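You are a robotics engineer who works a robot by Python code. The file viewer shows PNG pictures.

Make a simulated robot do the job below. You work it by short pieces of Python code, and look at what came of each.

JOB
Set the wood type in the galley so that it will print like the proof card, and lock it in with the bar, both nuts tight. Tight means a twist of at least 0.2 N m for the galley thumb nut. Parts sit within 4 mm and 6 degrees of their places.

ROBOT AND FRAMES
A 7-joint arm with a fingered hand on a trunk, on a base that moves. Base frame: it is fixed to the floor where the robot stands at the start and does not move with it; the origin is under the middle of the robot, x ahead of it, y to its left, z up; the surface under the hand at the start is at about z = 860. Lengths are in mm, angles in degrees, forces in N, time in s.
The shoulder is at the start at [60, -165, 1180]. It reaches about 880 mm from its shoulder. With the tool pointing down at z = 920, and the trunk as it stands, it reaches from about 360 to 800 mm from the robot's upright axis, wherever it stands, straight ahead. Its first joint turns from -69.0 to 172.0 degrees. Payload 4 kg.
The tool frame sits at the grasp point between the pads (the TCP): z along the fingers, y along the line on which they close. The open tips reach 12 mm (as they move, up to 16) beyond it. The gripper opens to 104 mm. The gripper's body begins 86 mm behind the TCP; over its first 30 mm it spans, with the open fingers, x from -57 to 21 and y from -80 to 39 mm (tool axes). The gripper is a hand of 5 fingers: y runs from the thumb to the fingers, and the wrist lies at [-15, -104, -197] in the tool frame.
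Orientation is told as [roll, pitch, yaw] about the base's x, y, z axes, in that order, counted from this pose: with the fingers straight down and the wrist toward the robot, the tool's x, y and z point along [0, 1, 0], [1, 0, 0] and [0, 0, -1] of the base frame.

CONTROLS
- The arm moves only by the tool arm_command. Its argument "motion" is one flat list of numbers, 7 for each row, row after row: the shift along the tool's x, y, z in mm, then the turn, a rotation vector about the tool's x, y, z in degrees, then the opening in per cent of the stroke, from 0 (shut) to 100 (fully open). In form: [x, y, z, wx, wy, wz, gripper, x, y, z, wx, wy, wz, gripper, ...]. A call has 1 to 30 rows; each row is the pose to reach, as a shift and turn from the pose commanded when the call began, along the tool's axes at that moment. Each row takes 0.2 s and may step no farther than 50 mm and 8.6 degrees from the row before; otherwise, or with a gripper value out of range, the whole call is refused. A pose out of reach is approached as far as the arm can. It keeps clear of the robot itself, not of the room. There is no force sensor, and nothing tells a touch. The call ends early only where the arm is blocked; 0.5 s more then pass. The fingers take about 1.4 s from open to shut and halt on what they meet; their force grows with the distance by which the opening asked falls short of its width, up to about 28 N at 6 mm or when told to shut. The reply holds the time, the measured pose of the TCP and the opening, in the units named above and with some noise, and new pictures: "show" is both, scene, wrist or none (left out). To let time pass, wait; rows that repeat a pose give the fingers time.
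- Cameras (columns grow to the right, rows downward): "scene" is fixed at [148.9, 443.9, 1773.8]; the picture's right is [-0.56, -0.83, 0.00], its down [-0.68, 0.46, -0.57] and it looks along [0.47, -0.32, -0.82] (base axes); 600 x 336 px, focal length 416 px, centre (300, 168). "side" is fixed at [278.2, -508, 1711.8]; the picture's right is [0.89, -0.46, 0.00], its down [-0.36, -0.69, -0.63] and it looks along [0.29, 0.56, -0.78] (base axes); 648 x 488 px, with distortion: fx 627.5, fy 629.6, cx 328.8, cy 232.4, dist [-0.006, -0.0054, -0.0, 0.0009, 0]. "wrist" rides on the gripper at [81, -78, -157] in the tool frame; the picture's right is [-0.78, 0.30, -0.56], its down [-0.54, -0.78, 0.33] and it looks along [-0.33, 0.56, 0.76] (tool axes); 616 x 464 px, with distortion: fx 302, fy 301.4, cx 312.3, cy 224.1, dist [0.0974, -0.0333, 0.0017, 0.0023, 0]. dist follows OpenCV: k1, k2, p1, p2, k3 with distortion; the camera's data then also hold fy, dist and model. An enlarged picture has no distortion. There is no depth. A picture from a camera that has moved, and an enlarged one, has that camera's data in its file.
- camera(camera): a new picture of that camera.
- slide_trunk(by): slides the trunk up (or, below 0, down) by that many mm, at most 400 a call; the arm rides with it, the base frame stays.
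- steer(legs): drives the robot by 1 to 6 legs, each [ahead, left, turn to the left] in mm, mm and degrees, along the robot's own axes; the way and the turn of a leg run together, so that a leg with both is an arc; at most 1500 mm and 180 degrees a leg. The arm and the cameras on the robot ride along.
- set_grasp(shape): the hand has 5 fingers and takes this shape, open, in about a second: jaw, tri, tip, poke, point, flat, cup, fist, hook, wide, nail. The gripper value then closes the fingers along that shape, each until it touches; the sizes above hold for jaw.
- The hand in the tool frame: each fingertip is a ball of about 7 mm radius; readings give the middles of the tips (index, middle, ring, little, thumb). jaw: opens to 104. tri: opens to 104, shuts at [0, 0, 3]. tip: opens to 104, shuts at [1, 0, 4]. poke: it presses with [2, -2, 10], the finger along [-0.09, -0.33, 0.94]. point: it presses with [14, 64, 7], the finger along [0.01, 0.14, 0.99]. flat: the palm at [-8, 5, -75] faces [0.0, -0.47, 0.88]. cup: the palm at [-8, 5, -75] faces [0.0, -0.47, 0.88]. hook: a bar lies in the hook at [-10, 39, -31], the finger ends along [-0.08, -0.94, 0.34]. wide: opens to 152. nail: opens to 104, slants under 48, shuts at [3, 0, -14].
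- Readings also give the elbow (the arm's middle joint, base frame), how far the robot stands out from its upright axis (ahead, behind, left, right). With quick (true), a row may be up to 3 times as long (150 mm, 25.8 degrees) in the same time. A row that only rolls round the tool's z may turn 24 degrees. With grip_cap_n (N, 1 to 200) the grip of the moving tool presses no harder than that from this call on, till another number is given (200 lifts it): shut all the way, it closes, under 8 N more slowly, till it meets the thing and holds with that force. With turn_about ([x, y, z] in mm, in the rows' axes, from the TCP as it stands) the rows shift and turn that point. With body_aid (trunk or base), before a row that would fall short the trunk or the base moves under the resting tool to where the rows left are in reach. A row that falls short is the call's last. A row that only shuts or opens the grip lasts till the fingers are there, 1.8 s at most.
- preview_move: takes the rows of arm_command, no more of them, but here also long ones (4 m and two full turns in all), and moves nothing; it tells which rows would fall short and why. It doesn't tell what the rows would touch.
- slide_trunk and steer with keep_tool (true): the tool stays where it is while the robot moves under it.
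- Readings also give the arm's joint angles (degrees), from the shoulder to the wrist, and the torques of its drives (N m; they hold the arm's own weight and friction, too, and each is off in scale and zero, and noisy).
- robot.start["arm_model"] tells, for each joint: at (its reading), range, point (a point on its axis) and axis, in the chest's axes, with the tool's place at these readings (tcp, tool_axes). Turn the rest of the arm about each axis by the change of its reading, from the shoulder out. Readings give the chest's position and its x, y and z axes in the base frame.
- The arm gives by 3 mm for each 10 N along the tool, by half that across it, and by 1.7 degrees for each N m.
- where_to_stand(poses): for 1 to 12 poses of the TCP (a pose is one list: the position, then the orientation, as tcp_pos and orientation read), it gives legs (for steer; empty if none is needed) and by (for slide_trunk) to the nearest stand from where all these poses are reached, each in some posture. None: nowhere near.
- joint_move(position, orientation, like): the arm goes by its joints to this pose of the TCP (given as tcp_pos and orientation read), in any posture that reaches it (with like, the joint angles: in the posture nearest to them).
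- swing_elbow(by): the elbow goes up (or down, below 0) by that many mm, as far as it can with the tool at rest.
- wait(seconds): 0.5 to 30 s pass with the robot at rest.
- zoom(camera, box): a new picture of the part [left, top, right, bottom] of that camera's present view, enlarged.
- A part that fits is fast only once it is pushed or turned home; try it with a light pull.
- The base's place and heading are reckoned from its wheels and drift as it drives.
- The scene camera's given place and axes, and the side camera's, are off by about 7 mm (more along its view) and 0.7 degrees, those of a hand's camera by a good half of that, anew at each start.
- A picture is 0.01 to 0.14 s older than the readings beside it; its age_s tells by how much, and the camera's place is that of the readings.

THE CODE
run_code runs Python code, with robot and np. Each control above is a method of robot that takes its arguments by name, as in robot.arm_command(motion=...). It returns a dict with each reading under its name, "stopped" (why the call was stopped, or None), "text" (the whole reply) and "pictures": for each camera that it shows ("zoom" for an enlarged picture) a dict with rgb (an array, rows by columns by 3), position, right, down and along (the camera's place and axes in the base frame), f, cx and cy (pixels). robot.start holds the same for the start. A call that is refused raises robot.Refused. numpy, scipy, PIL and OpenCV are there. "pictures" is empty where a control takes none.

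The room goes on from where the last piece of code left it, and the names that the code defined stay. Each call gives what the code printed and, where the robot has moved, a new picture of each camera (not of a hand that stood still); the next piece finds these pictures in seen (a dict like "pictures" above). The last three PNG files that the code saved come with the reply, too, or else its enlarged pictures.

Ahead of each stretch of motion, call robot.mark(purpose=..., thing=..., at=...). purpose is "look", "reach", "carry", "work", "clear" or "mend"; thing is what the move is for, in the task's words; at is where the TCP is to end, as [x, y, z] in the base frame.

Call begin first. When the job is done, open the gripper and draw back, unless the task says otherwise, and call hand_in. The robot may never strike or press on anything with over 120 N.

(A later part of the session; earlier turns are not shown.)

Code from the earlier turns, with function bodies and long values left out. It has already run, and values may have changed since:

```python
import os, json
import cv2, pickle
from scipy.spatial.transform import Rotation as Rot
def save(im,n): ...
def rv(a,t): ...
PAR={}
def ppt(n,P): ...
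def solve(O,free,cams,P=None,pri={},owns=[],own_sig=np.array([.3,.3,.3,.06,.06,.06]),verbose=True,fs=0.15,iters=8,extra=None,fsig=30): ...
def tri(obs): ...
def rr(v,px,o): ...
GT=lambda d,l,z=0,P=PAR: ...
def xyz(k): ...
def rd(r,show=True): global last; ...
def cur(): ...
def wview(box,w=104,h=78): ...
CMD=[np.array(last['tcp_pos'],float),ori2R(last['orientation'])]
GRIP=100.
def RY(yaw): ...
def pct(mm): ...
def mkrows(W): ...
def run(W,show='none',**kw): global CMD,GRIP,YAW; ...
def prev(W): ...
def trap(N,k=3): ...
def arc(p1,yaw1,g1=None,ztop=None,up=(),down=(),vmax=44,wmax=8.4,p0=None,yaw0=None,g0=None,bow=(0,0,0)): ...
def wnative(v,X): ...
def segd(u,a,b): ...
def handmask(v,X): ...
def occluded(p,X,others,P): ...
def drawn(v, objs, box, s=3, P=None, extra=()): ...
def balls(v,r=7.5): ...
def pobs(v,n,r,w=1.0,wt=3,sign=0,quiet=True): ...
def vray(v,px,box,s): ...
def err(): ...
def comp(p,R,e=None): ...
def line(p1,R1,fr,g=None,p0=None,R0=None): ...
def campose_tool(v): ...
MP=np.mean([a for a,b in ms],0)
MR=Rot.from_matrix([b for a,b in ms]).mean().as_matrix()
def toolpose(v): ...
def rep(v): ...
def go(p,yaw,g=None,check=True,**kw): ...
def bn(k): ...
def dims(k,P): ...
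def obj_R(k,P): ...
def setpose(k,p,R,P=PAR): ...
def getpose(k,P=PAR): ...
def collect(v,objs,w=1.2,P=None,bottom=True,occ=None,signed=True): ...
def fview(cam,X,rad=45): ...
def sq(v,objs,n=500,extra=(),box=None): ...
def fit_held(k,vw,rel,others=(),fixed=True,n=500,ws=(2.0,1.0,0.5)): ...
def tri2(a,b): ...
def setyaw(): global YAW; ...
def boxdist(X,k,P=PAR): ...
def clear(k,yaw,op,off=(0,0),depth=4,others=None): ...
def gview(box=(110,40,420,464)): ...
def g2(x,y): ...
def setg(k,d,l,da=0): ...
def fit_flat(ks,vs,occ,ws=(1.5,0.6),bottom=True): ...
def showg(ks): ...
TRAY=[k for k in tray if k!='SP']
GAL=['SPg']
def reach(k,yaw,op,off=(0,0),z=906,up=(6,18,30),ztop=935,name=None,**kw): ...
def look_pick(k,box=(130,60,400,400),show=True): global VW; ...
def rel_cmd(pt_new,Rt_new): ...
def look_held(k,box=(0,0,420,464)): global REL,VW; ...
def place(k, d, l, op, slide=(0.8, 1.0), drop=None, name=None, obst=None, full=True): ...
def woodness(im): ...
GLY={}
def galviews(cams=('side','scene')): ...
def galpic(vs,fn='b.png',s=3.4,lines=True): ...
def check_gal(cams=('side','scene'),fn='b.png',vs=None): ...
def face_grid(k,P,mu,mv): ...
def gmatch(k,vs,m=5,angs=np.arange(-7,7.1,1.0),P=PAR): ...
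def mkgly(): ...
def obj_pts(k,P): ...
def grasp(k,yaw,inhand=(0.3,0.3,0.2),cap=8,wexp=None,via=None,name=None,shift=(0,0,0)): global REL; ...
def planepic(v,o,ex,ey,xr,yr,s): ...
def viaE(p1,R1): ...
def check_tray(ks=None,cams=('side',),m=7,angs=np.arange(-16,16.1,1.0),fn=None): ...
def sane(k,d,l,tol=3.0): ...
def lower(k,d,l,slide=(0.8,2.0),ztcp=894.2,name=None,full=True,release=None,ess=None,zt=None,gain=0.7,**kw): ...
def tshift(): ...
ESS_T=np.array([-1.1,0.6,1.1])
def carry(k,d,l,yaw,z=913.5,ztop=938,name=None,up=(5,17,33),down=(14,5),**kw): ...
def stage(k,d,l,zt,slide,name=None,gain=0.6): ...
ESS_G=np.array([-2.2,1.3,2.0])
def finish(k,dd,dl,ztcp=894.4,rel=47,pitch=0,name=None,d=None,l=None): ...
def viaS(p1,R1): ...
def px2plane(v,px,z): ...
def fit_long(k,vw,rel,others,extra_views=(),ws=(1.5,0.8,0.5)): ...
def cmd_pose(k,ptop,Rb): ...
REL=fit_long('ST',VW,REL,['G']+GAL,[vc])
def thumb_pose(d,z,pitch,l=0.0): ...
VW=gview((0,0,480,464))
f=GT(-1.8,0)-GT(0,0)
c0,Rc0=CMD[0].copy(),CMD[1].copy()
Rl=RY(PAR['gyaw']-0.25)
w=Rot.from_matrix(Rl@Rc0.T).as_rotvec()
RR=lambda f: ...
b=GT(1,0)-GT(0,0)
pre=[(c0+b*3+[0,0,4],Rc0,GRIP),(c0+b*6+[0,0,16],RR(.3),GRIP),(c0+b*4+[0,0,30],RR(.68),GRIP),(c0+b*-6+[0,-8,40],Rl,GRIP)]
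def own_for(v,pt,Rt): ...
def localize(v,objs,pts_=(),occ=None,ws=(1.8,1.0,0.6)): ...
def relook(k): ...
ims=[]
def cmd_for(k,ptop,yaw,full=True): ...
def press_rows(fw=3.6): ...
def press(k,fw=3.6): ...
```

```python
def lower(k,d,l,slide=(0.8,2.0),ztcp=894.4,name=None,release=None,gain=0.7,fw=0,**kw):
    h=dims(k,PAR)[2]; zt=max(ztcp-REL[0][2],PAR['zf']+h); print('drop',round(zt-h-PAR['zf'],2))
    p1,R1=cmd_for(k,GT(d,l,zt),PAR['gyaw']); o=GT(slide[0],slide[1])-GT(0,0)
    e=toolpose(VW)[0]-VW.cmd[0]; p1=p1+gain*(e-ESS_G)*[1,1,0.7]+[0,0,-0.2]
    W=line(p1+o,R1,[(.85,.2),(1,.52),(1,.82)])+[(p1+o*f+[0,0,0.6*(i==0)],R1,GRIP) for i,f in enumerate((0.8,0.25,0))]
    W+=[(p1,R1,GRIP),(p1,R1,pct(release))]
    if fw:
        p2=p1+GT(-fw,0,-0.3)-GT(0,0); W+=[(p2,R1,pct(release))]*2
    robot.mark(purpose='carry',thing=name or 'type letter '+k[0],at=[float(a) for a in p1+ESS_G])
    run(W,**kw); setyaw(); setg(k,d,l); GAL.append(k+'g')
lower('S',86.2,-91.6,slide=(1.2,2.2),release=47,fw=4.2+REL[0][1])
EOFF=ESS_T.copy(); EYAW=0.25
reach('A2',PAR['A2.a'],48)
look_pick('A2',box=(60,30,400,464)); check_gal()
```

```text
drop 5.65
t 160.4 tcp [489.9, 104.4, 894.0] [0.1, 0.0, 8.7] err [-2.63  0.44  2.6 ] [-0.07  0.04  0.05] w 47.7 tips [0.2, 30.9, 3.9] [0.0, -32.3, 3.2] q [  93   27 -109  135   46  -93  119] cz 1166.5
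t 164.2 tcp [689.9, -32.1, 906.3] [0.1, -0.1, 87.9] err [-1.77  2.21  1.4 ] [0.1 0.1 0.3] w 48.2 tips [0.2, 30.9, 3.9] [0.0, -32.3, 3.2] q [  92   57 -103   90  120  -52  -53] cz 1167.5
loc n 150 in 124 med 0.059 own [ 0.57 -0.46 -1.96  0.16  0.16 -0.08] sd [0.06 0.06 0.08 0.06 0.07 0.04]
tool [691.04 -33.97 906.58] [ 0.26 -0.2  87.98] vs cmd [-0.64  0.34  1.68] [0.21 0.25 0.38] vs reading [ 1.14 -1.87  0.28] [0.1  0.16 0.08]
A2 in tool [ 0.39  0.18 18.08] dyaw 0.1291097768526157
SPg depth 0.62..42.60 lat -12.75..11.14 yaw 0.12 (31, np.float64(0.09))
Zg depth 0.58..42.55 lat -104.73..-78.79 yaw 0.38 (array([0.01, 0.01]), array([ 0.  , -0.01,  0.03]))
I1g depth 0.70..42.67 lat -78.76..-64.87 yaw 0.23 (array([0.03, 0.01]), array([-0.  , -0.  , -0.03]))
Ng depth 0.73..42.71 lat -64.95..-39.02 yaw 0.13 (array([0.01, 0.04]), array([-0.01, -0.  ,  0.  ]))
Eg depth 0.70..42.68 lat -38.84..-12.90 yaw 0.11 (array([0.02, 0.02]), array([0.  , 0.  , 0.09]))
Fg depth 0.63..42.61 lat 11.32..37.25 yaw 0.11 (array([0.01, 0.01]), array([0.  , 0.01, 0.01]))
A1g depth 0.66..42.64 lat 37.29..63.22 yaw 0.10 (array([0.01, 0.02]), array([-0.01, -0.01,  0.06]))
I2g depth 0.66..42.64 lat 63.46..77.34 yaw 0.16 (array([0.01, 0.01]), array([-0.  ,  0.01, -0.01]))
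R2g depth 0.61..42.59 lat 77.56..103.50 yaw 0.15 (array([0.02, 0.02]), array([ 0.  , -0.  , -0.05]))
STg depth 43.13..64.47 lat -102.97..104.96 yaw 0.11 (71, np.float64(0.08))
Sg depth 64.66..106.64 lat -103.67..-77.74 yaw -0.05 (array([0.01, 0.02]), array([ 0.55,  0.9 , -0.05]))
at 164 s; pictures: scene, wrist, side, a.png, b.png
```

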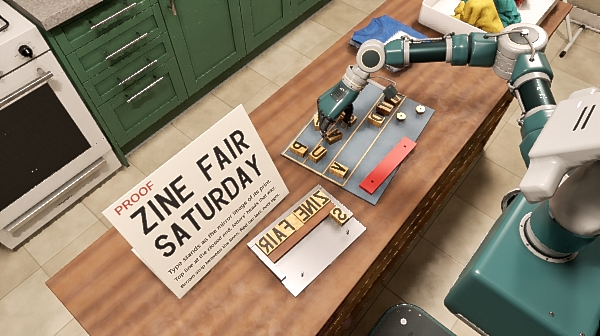

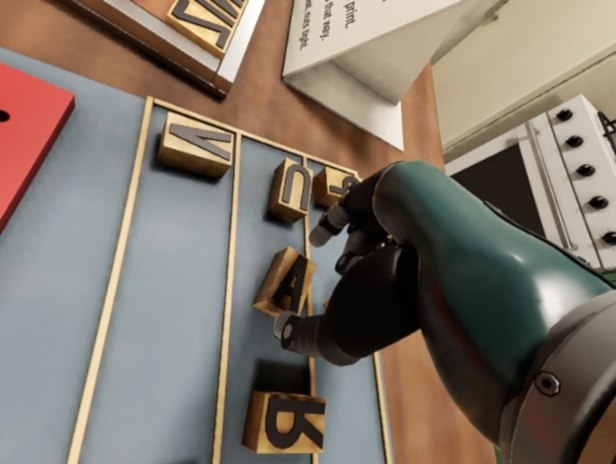

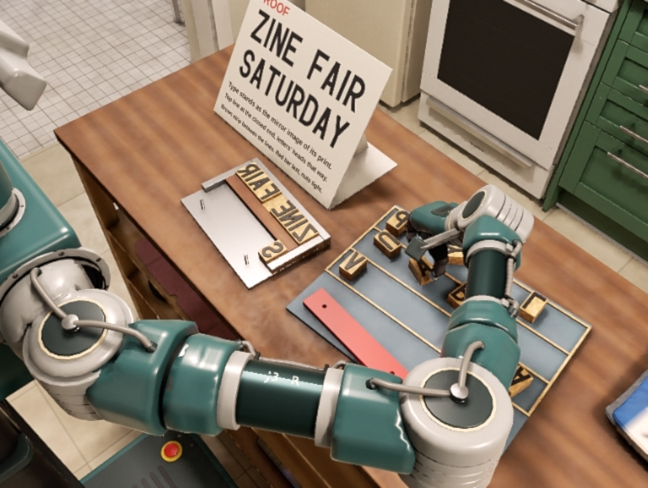

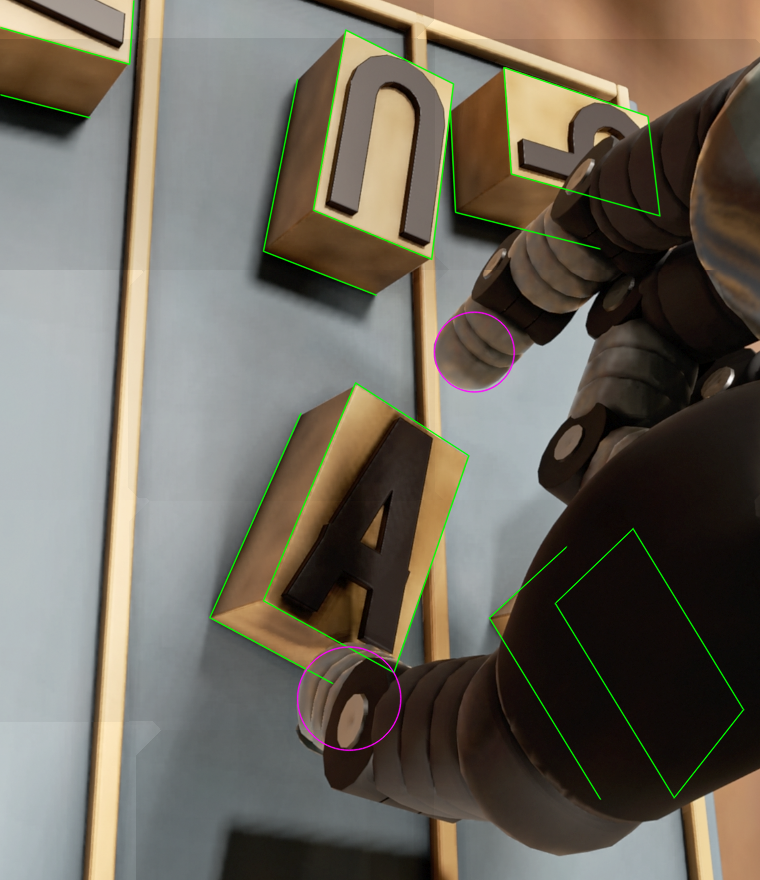

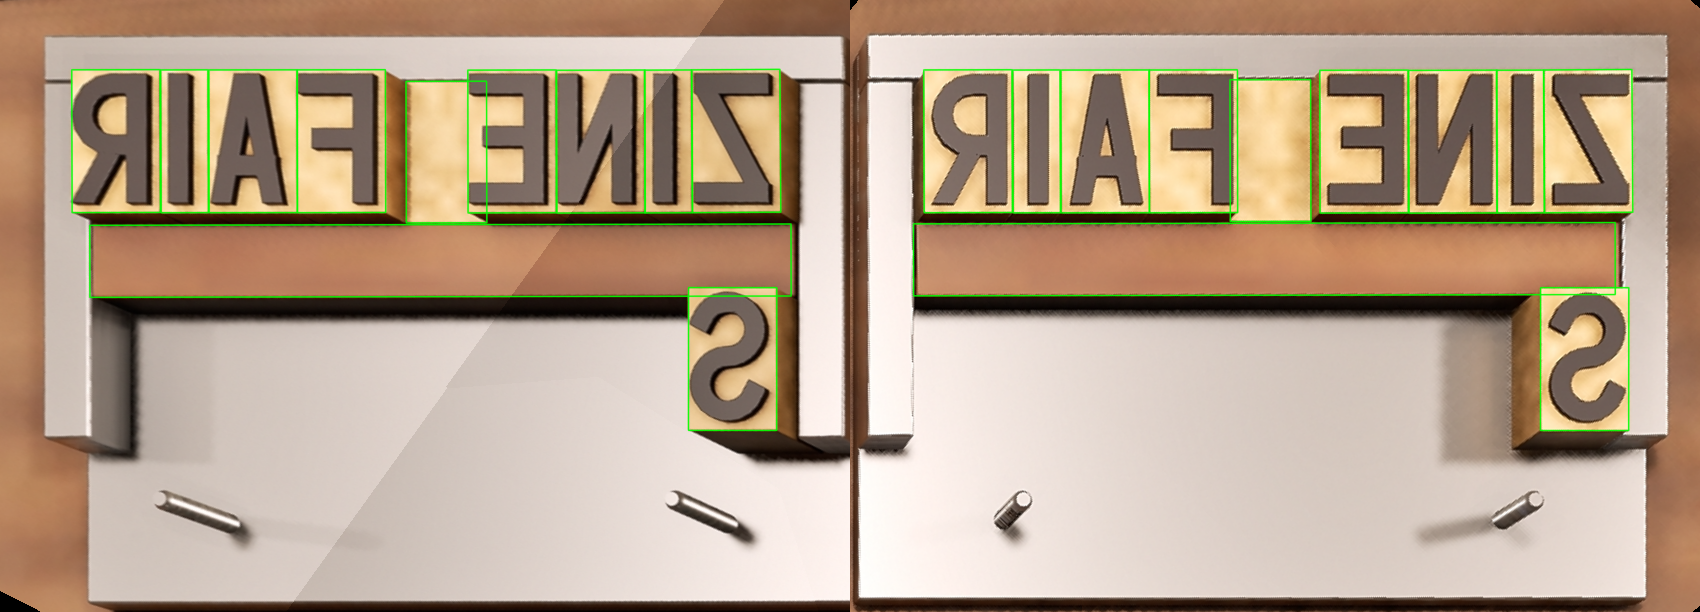

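```python
_showg=showg
def showg(ks): _showg([k for k in ks if g2(PAR[k+'.x'],PAR[k+'.y'])[0]>45])
def cycle(k,yaw,l,nxt,nyaw,nop=48,ckw={},rkw={},gain_t=1.0):
    global EOFF,EYAW
    assert VW.med<0.15
    grasp(k,yaw,inhand=(0.4,-0.2,0.9),wexp=41,shift=tshift()*gain_t)
    EOFF=np.array([-2.1,0.9,2.0]); EYAW=0.3
    carry(k,87.5,l+3.5,PAR['gyaw'],**ckw)
    look_held(k,box=(0,0,480,464)); os.replace('a.png','c.png'); sane(k,87.5,l+3.5); assert VW.med<0.2
    lower(k,86.2,l,slide=(1.2,3.3),release=47,fw=4.2+REL[0][1])
    EOFF=ESS_T.copy(); EYAW=0.25
    reach(nxt,nyaw,nop,**rkw)
    look_pick(nxt,box=(30,30,420,464)); check_gal()
cycle('A2',PAR['A2.a'],-65.8,'T',PAR['T.a'])
```

```text
t 166.6 tcp [691.0, -31.2, 889.6] [0.0, -0.1, 87.9] err [-0.89  2.82  1.53] [0.3  0.25 0.43] w 37.3 tips [0.6, 25.1, 4.6] [-0.3, -26.8, 2.8] q [  91   56 -105   89  121  -50  -55] cz 1168.3
t 170.4 tcp [480.5, 132.3, 913.5] [0.2, 0.2, 9.0] err [-1.97  0.92  2.  ] [0.17 0.23 0.22] w 36.4 tips [0.6, 25.1, 4.6] [-0.4, -27.4, 2.9] q [  97   21 -108  133   52  -93  122] cz 1167.7
loc n 289 in 196 med 0.078 own [ 0.44 -0.93  0.85  0.06  0.2  -0.08] sd [0.07 0.06 0.08 0.04 0.04 0.04]
tool [481.89 132.65 913.47] [0.19 0.17 9.05] vs cmd [-0.57  1.27  1.97] [0.16 0.19 0.26] vs reading [ 1.39  0.35 -0.03] [-0.01 -0.03  0.05]
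held A2 n 121 med 0.1 in tool [0.55 0.22 0.77] world [482.02, 133.23, 912.7, -0.71, 1.38, 8.84] sd [0.05 0.03 0.04 0.14 0.2  0.1 ]
galley d,l 85.72 -62.02
drop 5.06
t 173.7 tcp [485.3, 128.6, 893.9] [0.5, -0.3, 9.1] err [-2.78  0.36  1.99] [0.03 0.26 0.09] w 48.3 tips [0.2, 31.9, 3.4] [-1.0, -31.8, 2.8] q [  96   21 -111  133   48  -91  122] cz 1164.6
t 177.4 tcp [689.8, -217.9, 906.5] [0.1, 0.2, 22.0] err [-1.3   1.52  1.6 ] [0.02 0.22 0.18] w 47.2 tips [-0.1, 30.5, 3.6] [-0.2, -31.2, 3.2] q [ 103   85 -115  109   72  -44   25] cz 1165.8
loc n 140 in 124 med 0.052 own [ 0.86 -1.78  0.33 -0.11  0.16  0.01] sd [0.08 0.04 0.12 0.04 0.06 0.02]
tool [ 689.55 -219.17  907.81] [ 0.14  0.25 22.07] vs cmd [-1.55  0.25  2.91] [0.04 0.28 0.25] vs reading [-0.25 -1.27  1.31] [0.02 0.06 0.07]
T in tool [ 0.11  0.63 19.31] dyaw 0.00013192380662019332
STg depth 43.15..64.50 lat -102.98..104.95 yaw 0.06 (67, np.float64(0.08))
Sg depth 64.79..106.77 lat -104.71..-78.77 yaw -0.13 (array([0.02, 0.02]), array([-0.13, -1.04, -0.08]))
A2g depth 64.63..106.61 lat -78.37..-52.43 yaw 0.45 (array([0.02, 0.01]), array([0.58, 0.4 , 0.45]))
at 177 s; pictures: scene, wrist, side, c.png, a.png, b.png
```

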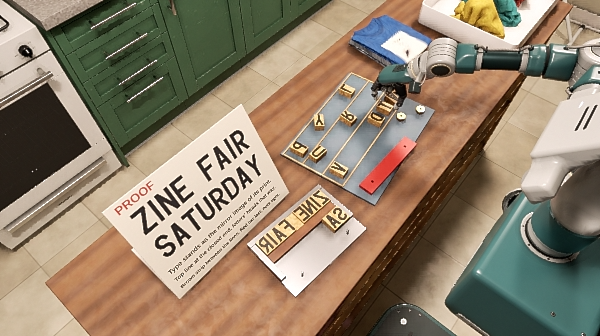

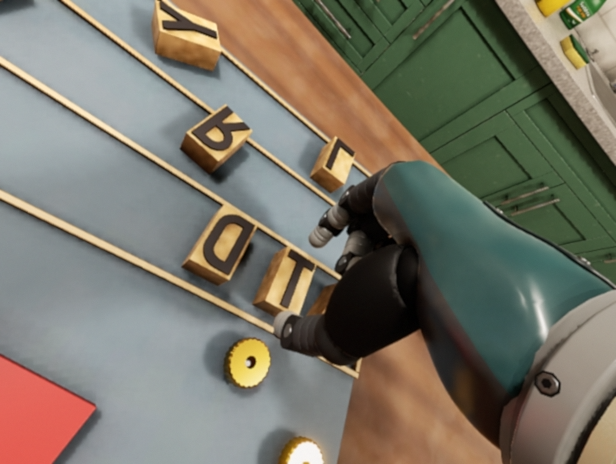

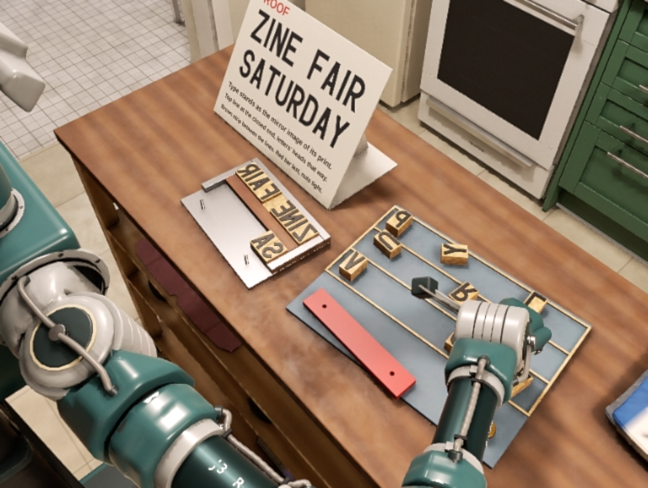

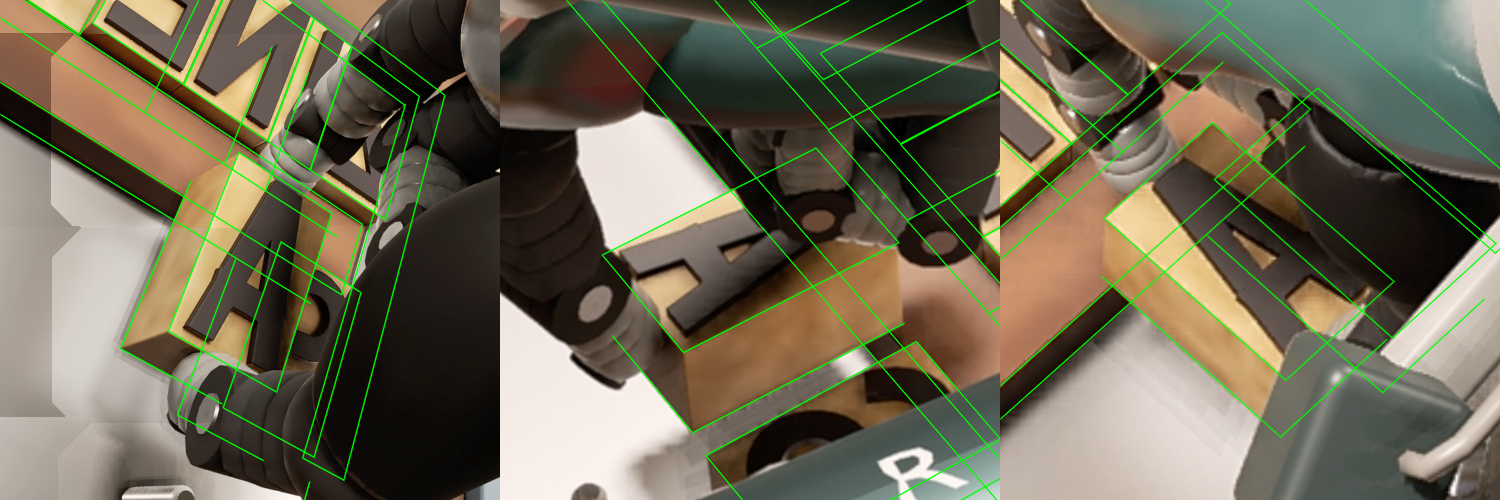

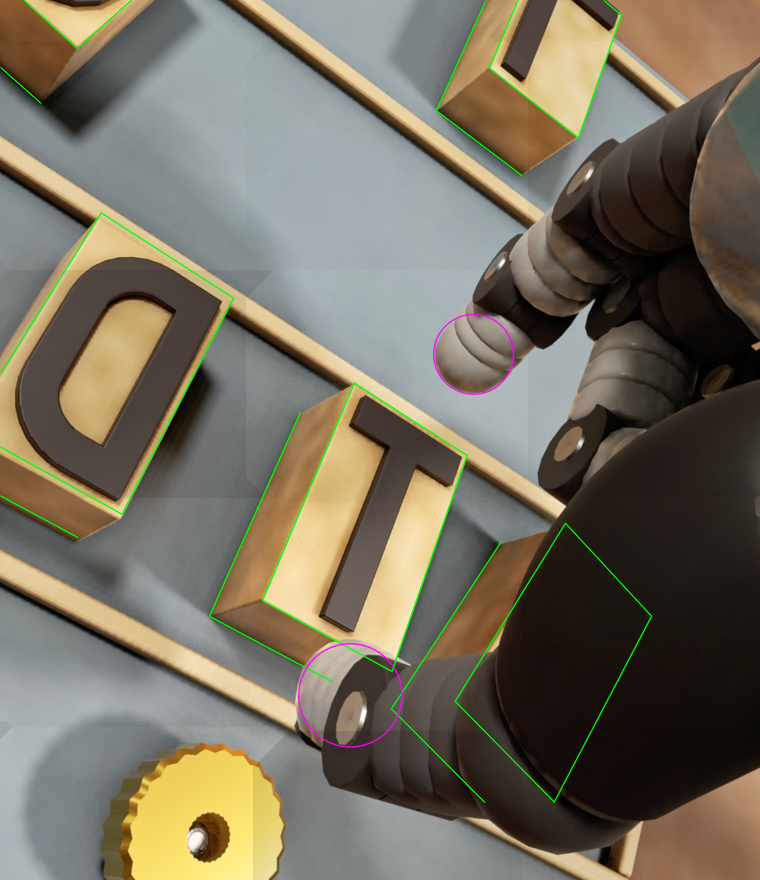

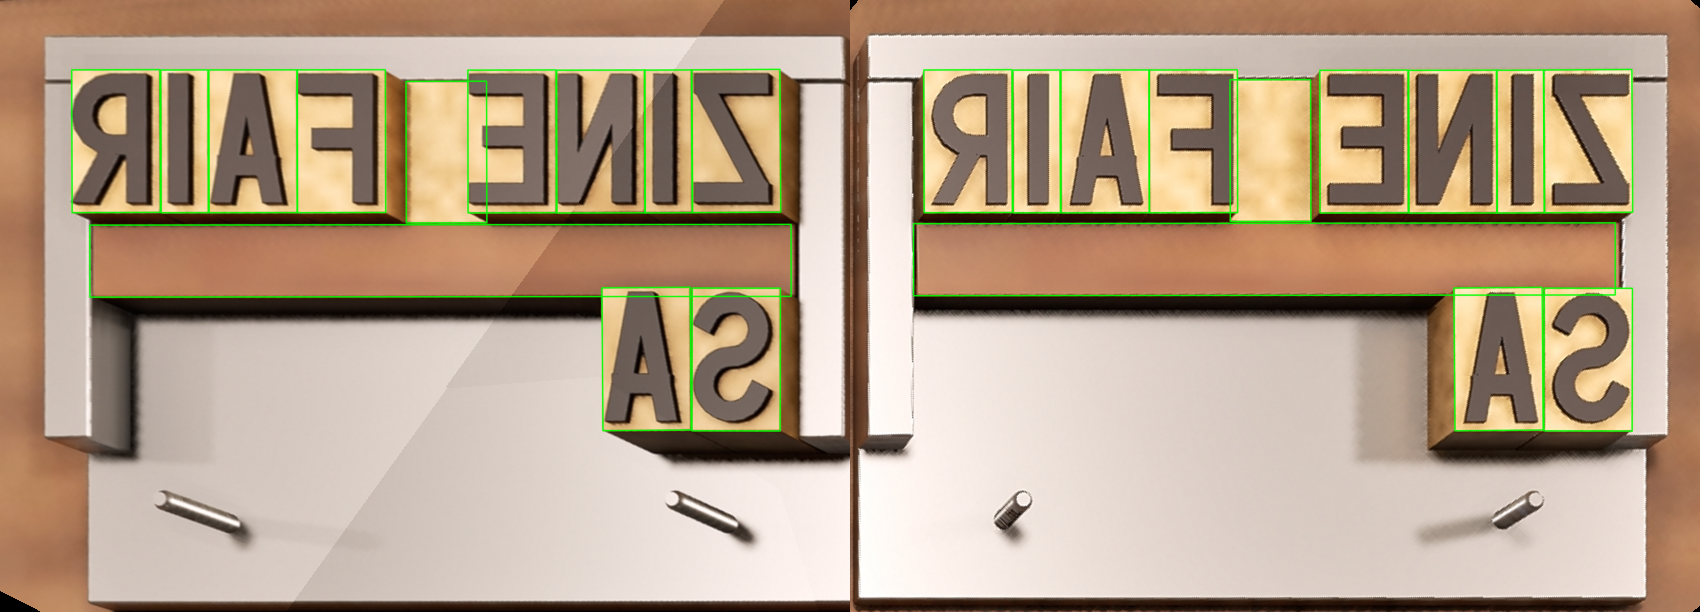

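```python
pt,Rt=toolpose(VW); Xc=pt+Rt@np.array([80,-90,-170.])
va=fview('side',Xc,75); vb=fview('scene',Xc,75)
ex=[(pt+Rt@np.array([88,-89,-172.]),30),(pt+Rt@np.array([-15,-104,-197.]),55)]
save(np.hstack([sq(va,[],600,extra=ex),sq(vb,[],600,extra=ex)]),'a.png'); print(va.box,vb.box)
```

```text
[np.float64(364.68733525173496), np.float64(231.89232665729543), np.float64(487.53907078104095), np.float64(354.7440621866014)] [np.float64(387.57573237103406), np.float64(56.97681196853583), np.float64(447.88255121807356), np.float64(117.28363081557535)]
at 177 s; pictures: a.png
```

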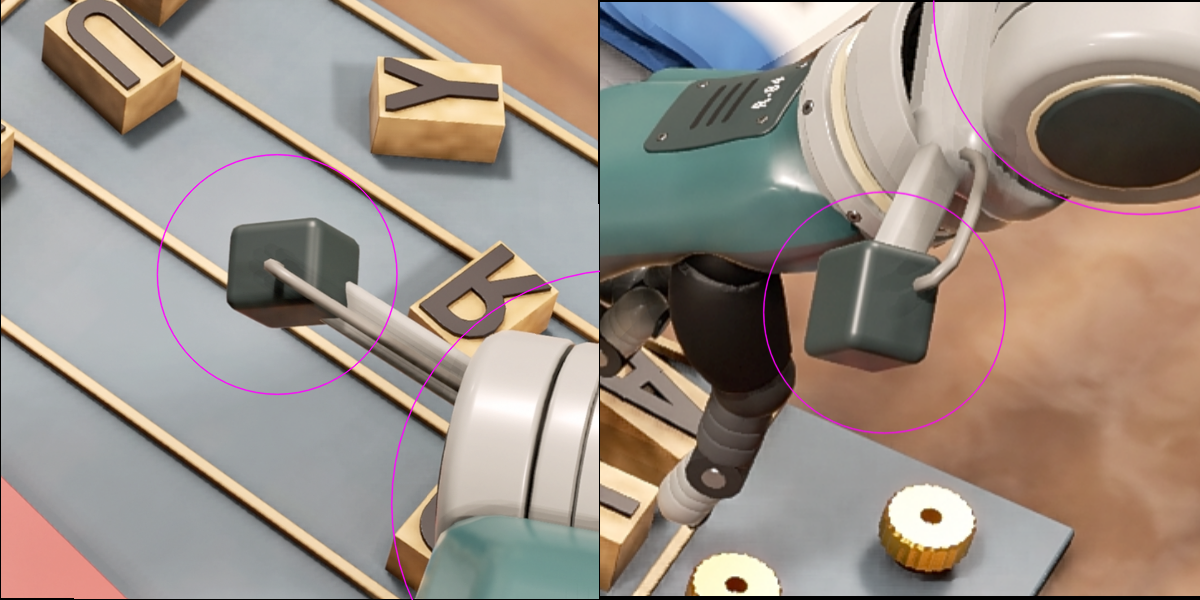

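```python
CA=np.array([619.,162.3,863]); CU=np.array([530.,510,863])-CA; CV=np.array([748.4,196,1100])-CA
def card_clear(W):
    out=[]
    for c,r in(((85,-86,-170.),20),((-15,-104,-197.),65),((-15,-20,-100.),65)):
        X=np.array([p+(RY(R) if np.ndim(R)==0 else R)@np.array(c) for p,R,g in W])-CA
        u=np.clip(X@CU/(CU@CU),0,1); v=np.clip(X@CV/(CV@CV),0,1); out.append(np.linalg.norm(X-u[:,None]*CU-v[:,None]*CV,axis=1).min()-r)
    return np.round(out)
def go(p,yaw,g=None,check=True,dry=False,**kw):
    rk={k:kw.pop(k) for k in('grip_cap_n',) if k in kw}; pre=kw.pop('pre',[]); post=kw.pop('post',None)
    if pre: kw.update(p0=pre[-1][0],g0=pre[-1][2])
    W=pre+arc(np.array(p)-EOFF,yaw-EYAW,g,**kw)
    if post: W+=post(W[-1])
    idx=np.unique(np.linspace(0,len(W)-1,min(30,len(W))).round().astype(int)); tx=robot.preview_move(motion=mkrows([W[i] for i in idx]))['text']; cc=card_clear(W)
    if dry: print(len(W),cc,tx.split('\n')[0]); return
    if not tx.startswith('every row') or cc.min()<18: print(len(W),cc,tx); raise RuntimeError('preview')
    return run(W,**rk)
print(card_clear(arc([667,37,906],-78,p0=GT(82,-40,894),yaw0=9,up=(6,18,30),ztop=935,down=(16,6))))
cycle('T',PAR['T.a'],-39.7,'U',PAR['U.a'],rkw=dict(bow=(-10,-20,0)))
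```

```text
[33. 53. 67.]
t 179.5 tcp [690.7, -218.3, 889.1] [0.1, 0.1, 22.0] err [-0.91  1.28  1.52] [0.09 0.41 0.18] w 38.0 tips [0.0, 26.1, 4.0] [0.4, -26.4, 3.1] q [ 101   84 -116  108   70  -41   26] cz 1165.8
t 183.5 tcp [475.6, 159.3, 915.0] [0.1, 0.2, 9.1] err [-2.75  2.15  3.5 ] [0.07 0.21 0.32] w 36.7 tips [-0.1, 25.2, 4.6] [0.4, -26.4, 3.1] q [  98   16 -108  129   54  -93  123] cz 1166.8
loc n 263 in 191 med 0.119 own [ 0.4  -0.71  0.51 -0.04  0.23 -0.09] sd [0.04 0.04 0.05 0.03 0.04 0.02]
tool [477.06 158.12 915.77] [0.23 0.26 9.04] vs cmd [-1.29  0.96  4.27] [0.19 0.29 0.26] vs reading [ 1.46 -1.18  0.77] [ 0.12  0.08 -0.06]
held T n 118 med 0.07 in tool [ 0.18 -0.08 -0.12] world [476.95, 158.28, 915.89, -0.04, 0.99, 8.83] sd [0.04 0.03 0.04 0.13 0.17 0.1 ]
galley d,l 86.77 -36.48
drop 5.94
t 186.6 tcp [481.0, 155.0, 893.9] [0.2, -0.5, 9.2] err [-3.12  0.52  3.16] [ 0.19 -0.08  0.17] w 47.6 tips [-0.1, 30.1, 3.5] [-0.7, -31.9, 2.8] q [  97   16 -111  129   51  -91  124] cz 1163.6
t 190.6 tcp [664.9, 37.0, 907.4] [-0.2, 0.1, -78.0] err [-3.25  0.24  2.5 ] [0.06 0.22 0.18] w 47.3 tips [-0.1, 30.1, 3.5] [-0.7, -31.9, 2.8] q [ 101   20 -116   87   87 -102  157] cz 1166.1
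loc n 170 in 136 med 0.094 own [-0.33 -0.71  0.    0.05  0.01 -0.02] sd [0.05 0.06 0.13 0.03 0.05 0.02]
tool [665.14  37.   906.74] [ -0.15   0.2  -77.95] vs cmd [-3.01  0.24  1.84] [0.16 0.19 0.23] vs reading [ 0.24 -0.   -0.66] [ 0.11 -0.02  0.05]
U in tool [ 1.99  0.11 18.23] dyaw -0.01958423348007443
STg depth 43.17..64.52 lat -102.90..105.03 yaw 0.03 (62, np.float64(0.08))
Sg depth 64.91..106.88 lat -104.82..-78.88 yaw 0.17 (array([0.58, 0.03]), array([-0.11, -0.11,  0.3 ]))
A2g depth 64.84..106.81 lat -78.76..-52.83 yaw 0.15 (array([0.24, 0.02]), array([-0.21, -0.39, -0.3 ]))
Tg depth 64.68..106.66 lat -51.48..-25.54 yaw 0.18 (array([0.02, 0.01]), array([0.53, 1.19, 0.18]))
at 191 s; pictures: scene, wrist, side, c.png, a.png, b.png
```

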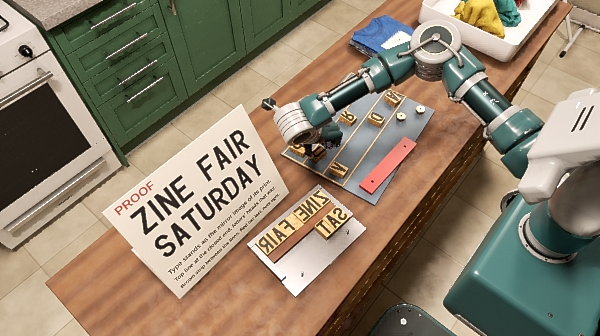

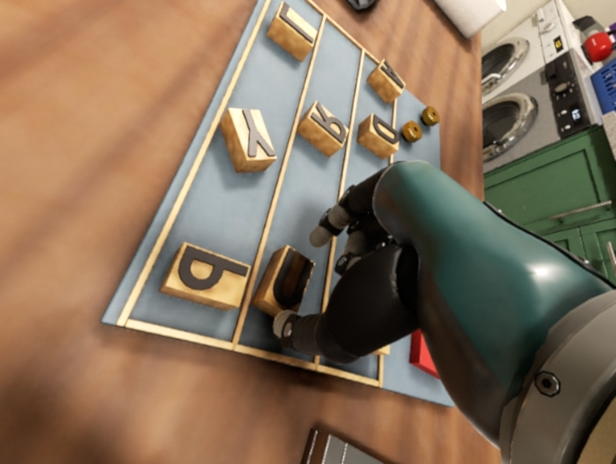

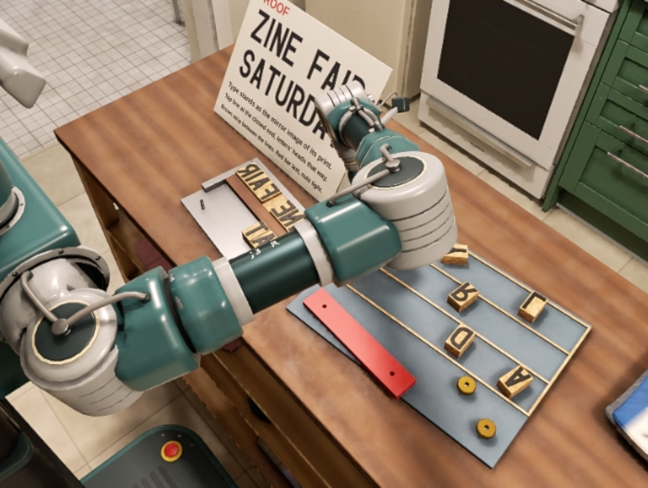

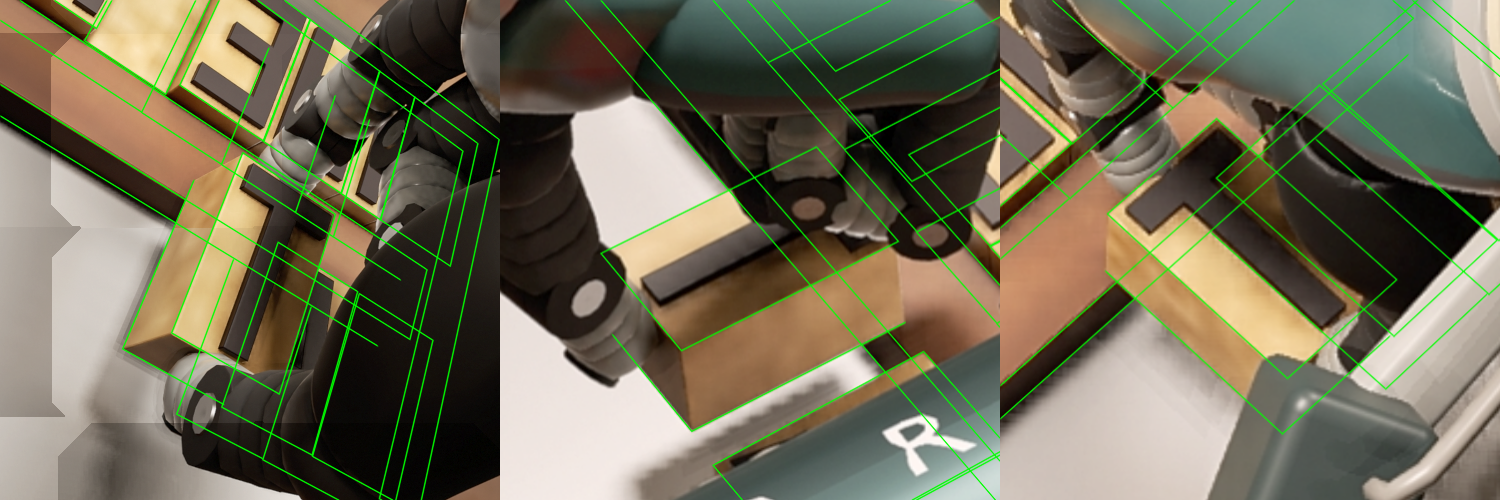

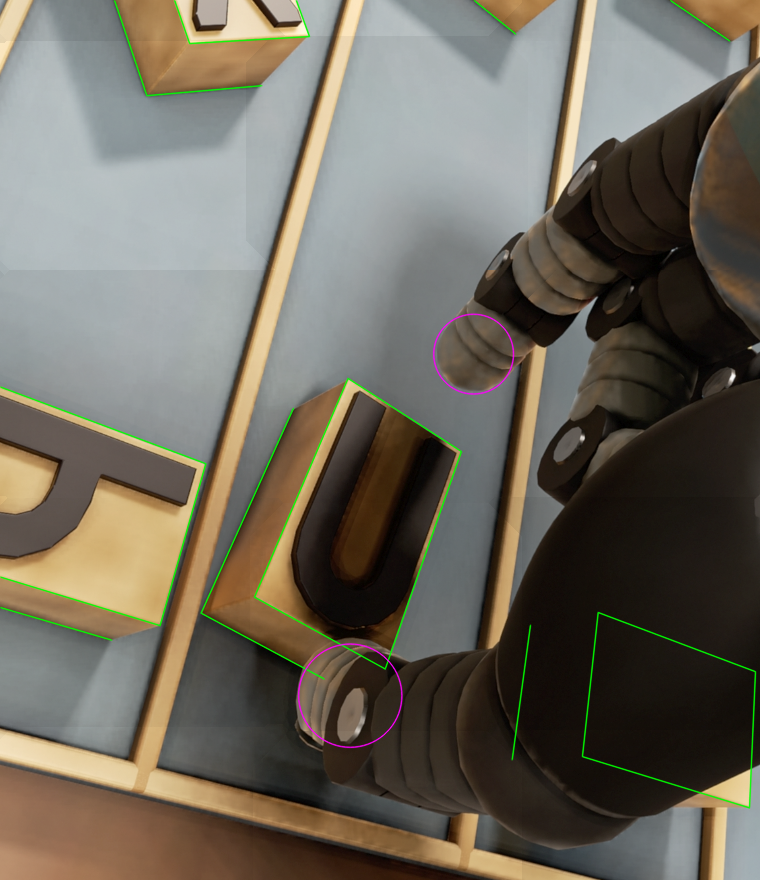

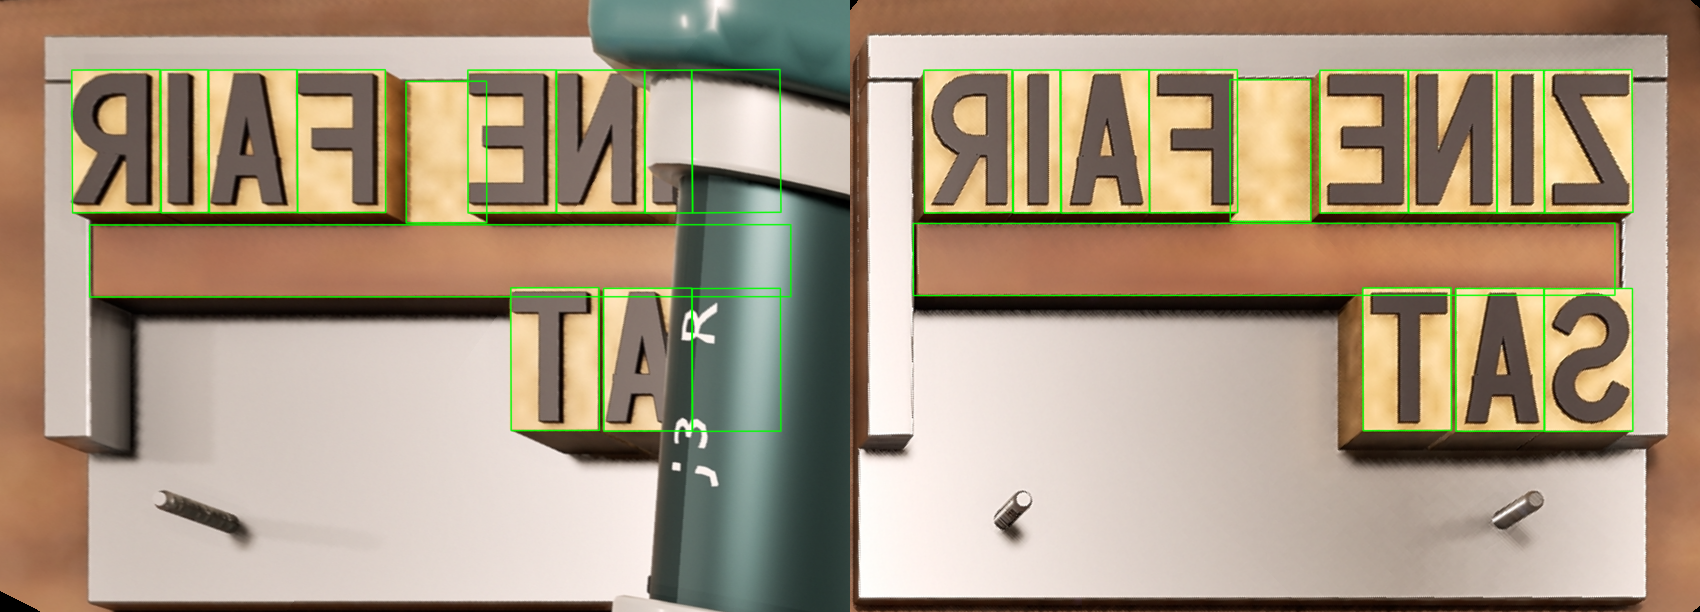

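```python
print(PAR['R1.a'],clear('R1',PAR['R1.a'],48,others=[k for k in TRAY if k!='U']))
cycle('U',PAR['U.a'],-13.7,'R1',PAR['R1.a'],ckw=dict(bow=(-10,-20,0)),rkw=dict(wmax=8.55),gain_t=0.7)
```

```text
192.14871320595216 [('D', np.float64(28.1)), ('Y', np.float64(41.3))]
t 193.0 tcp [667.0, 37.8, 889.5] [0.1, -0.2, -78.0] err [-1.9   1.11  1.63] [-0.01  0.05  0.16] w 37.6 tips [-0.9, 26.0, 3.4] [0.6, -25.7, 3.3] q [  99   19 -116   87   86 -102  158] cz 1166.1
t 197.0 tcp [471.6, 183.9, 914.4] [0.1, 0.2, 8.9] err [-2.64  1.07  2.9 ] [0.07 0.21 0.12] w 37.6 tips [-0.9, 26.0, 3.4] [1.5, -25.3, 3.2] q [ 106    8 -113  126   60  -85  128] cz 1165.0
loc n 257 in 188 med 0.095 own [ 0.18 -1.04 -0.84  0.01  0.14 -0.03] sd [0.03 0.04 0.04 0.03 0.04 0.02]
tool [472.04 183.67 914.53] [0.22 0.19 8.91] vs cmd [-2.2   0.85  3.03] [0.19 0.23 0.13] vs reading [ 0.44 -0.23  0.13] [0.12 0.01 0.01]
held U n 84 med 0.09 in tool [0.38 0.45 0.19] world [472.43, 184.12, 914.34, 6.12, 1.19, 7.71] sd [0.06 0.04 0.07 0.17 0.25 0.16]
galley d,l 87.16 -10.26
Traceback (most recent call last):
  File "code73", line 3, in <module>
    cycle('U',PAR['U.a'],-13.7,'R1',PAR['R1.a'],ckw=dict(bow=(-10,-20,0)),rkw=dict(wmax=8.55),gain_t=0.7)
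    ~~~~~^^^^^^^^^^^^^^^^^^^^^^^^^^^^^^^^^^^^^^^^^^^^^^^^^^^^^^^^^^^^^^^^^^^^^^^^^^^^^^^^^^^^^^^^^^^^^^^^
  File "code70", line 10, in cycle
    look_held(k,box=(0,0,480,464)); os.replace('a.png','c.png'); sane(k,87.5,l+3.5); assert VW.med<0.2
                                                                 ~~~~^^^^^^^^^^^^^^
  File "code51", line 4, in sane
    if abs(dd-d)>tol or abs(ll-l)>tol or abs(PAR[k+'h.rx'])>4 or abs(PAR[k+'h.ry'])>4 or abs((PAR[k+'h.a']-PAR['gyaw']+90)%180-90)>4 or not -1.5<REL[0][2]<2.6: raise RuntimeError('check the held part')
                                                                                                                                                                ^^^^^^^^^^^^^^^^^^^^^^^^^^^^^^^^^^^^^^^^^
RuntimeError: check the held part
at 197 s; pictures: scene, wrist, side, c.png
```

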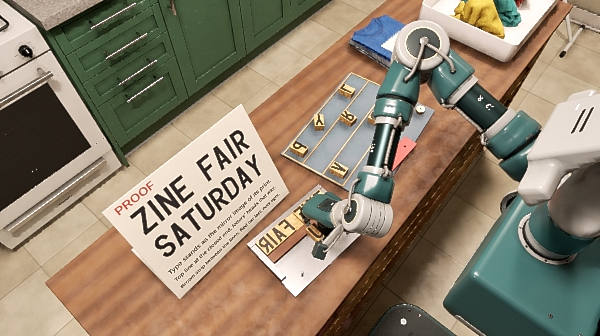

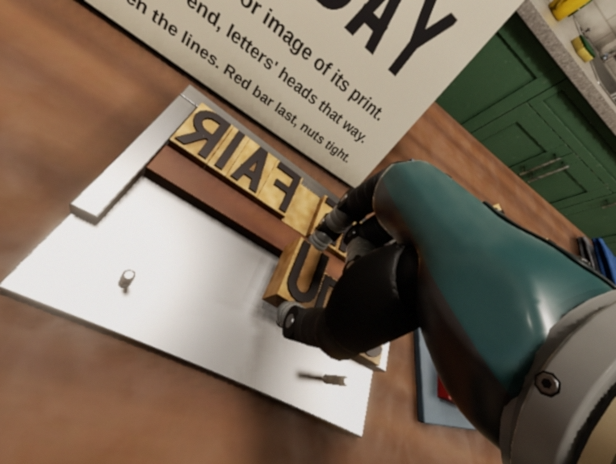

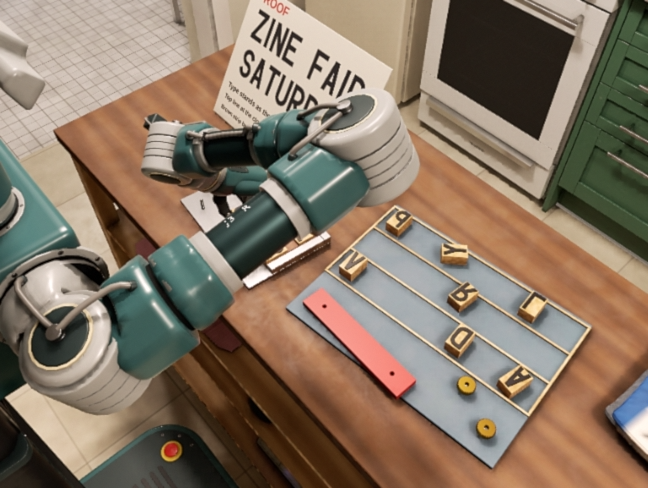

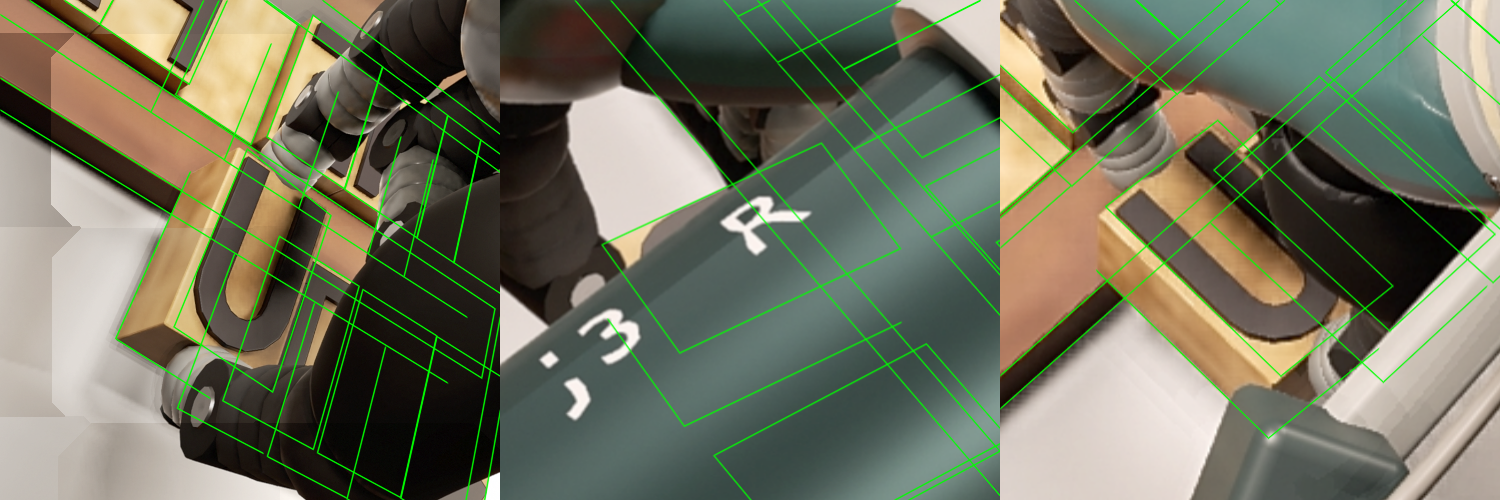

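```python
def fit_held(k,vw,rel,others=(),fixed=True,n=500,ws=(1.5,0.9,0.5)):
    p,R=toolpose(vw); X=p+R@rel[0]; vs=[vw]+([fview(c,X,42) for c in('side','scene')] if fixed else [])
    fr=[k+'h.'+e for e in('x','y','z','rx','ry','a')]; best=None
    for dx in(0,1.8,-1.8):
        setpose(k+'h',p+R@(rel[0]+[dx,0,0]),R@rel[1]); pri={f:(PAR[f],s) for f,s in zip(fr,(1.5,1.5,0.8,0.5,0.5,1))}
        for w in ws:
            O=sum([collect(v,[k+'h'],w,occ=list(others)) for v in vs],[]); s=solve(O,fr,[],pri=pri,verbose=False)
        sc=(np.abs(s['e'])<0.2).sum()-2*abs(PAR[k+'h.rx'])
        if best is None or sc>best[0]: best=(sc,{f:PAR[f] for f in fr},s)
    PAR.update(best[1]); s=best[2]
    ph,Rh=getpose(k+'h'); rel=(R.T@(ph-p),R.T@Rh)
    print('held',k,'n',len(s['e']),'score',round(best[0]),'med',np.median(np.abs(s['e'])).round(2),'in tool',rel[0],'world',[round(PAR[f],2) for f in fr])
    save(np.hstack([sq(vw,[k+'h'],n,box=[225,190,385,350])]+[sq(v,[k+'h'],n) for v in vs[1:]]),'a.png')
    return rel
REL=fit_held('U',VW,(np.array([0.8,0,0.6]),RY(0).T),['G']+GAL); print(g2(PAR['Uh.x'],PAR['Uh.y']))
```

```text
held U n 85 score 52 med 0.09 in tool [1.81 0.12 0.56] world [471.88, 185.49, 913.98, 0.25, 0.18, 8.26]
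(np.float64(87.48195264663066), np.float64(-8.822513184730271))
at 197 s; pictures: a.png
```

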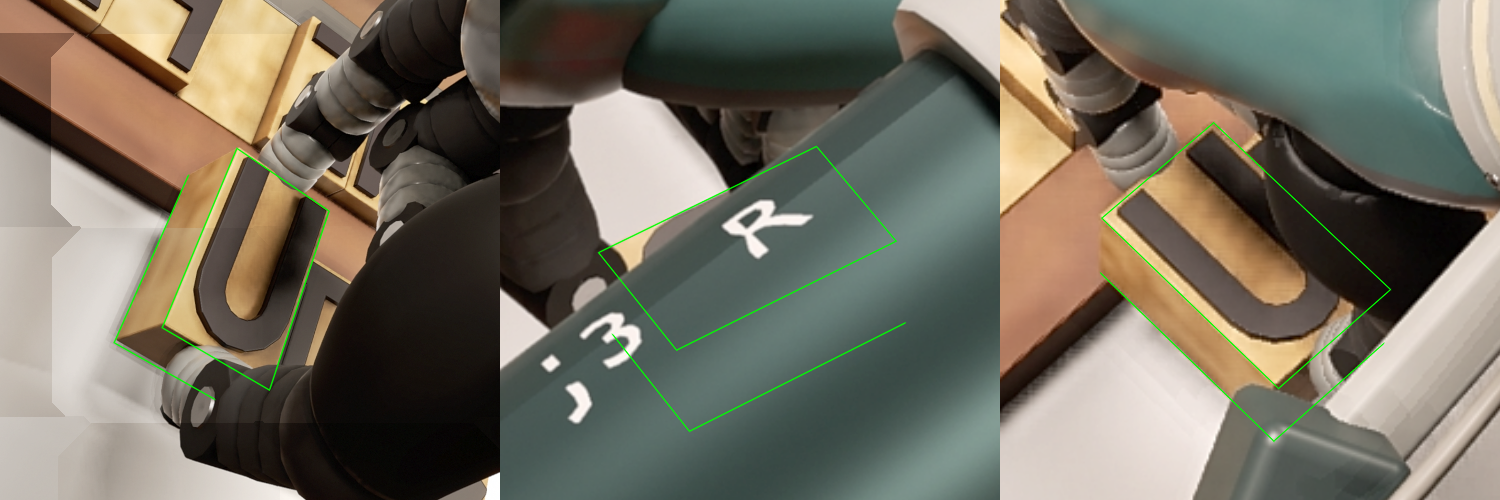

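```python
lower('U',86.2,-13.8,slide=(1.2,3.8),release=47,fw=4.2+REL[0][1])
EOFF=ESS_T.copy(); EYAW=0.2
reach('R1',PAR['R1.a'],48,wmax=8.55)
look_pick('R1',box=(30,30,420,464)); check_gal()
```

```text
drop 5.27
t 200.3 tcp [476.6, 179.5, 893.6] [0.0, -0.2, 9.7] err [-3.99  1.02  2.23] [ 0.17 -0.1   0.1 ] w 46.0 tips [-0.2, 29.7, 3.9] [-0.3, -32.6, 3.2] q [ 104    8 -116  125   56  -84  129] cz 1165.0
t 206.7 tcp [719.3, -105.1, 906.5] [-0.2, -0.1, -167.8] err [-1.66  3.06  1.6 ] [0.17 0.14 0.25] w 46.5 tips [-1.2, 30.9, 3.7] [-0.3, -32.6, 3.2] q [  91   31 -106   50  113 -113 -159] cz 1166.7
loc n 192 in 163 med 0.074 own [ 0.44 -0.14 -1.31  0.13  0.07  0.09] sd [0.04 0.03 0.05 0.03 0.02 0.01]
tool [ 719.58 -105.55  905.84] [  -0.17   -0.25 -167.77] vs cmd [-1.38  2.6   0.94] [0.12 0.28 0.28] vs reading [ 0.28 -0.45 -0.66] [-0.06  0.14  0.03]
R1 in tool [ 2.07  0.08 17.33] dyaw 0.08483706105062083
STg depth 43.19..64.54 lat -103.00..104.93 yaw 0.02 (58, np.float64(0.08))
Sg depth 64.82..106.80 lat -104.74..-78.80 yaw -0.45 (array([0.03, 0.03]), array([ 0.09,  0.08, -0.62]))
A2g depth 64.65..106.63 lat -78.69..-52.76 yaw 0.09 (array([0.03, 0.02]), array([ 0.18,  0.07, -0.06]))
Tg depth 64.78..106.75 lat -52.75..-26.81 yaw -0.26 (array([0.02, 0.01]), array([-0.1 , -1.27, -0.44]))
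Ug depth 64.96..106.93 lat -26.50..-0.57 yaw 0.30 (array([0.02, 0.02]), array([0.26, 0.27, 0.3 ]))
at 207 s; pictures: scene, wrist, side, a.png, b.png
```

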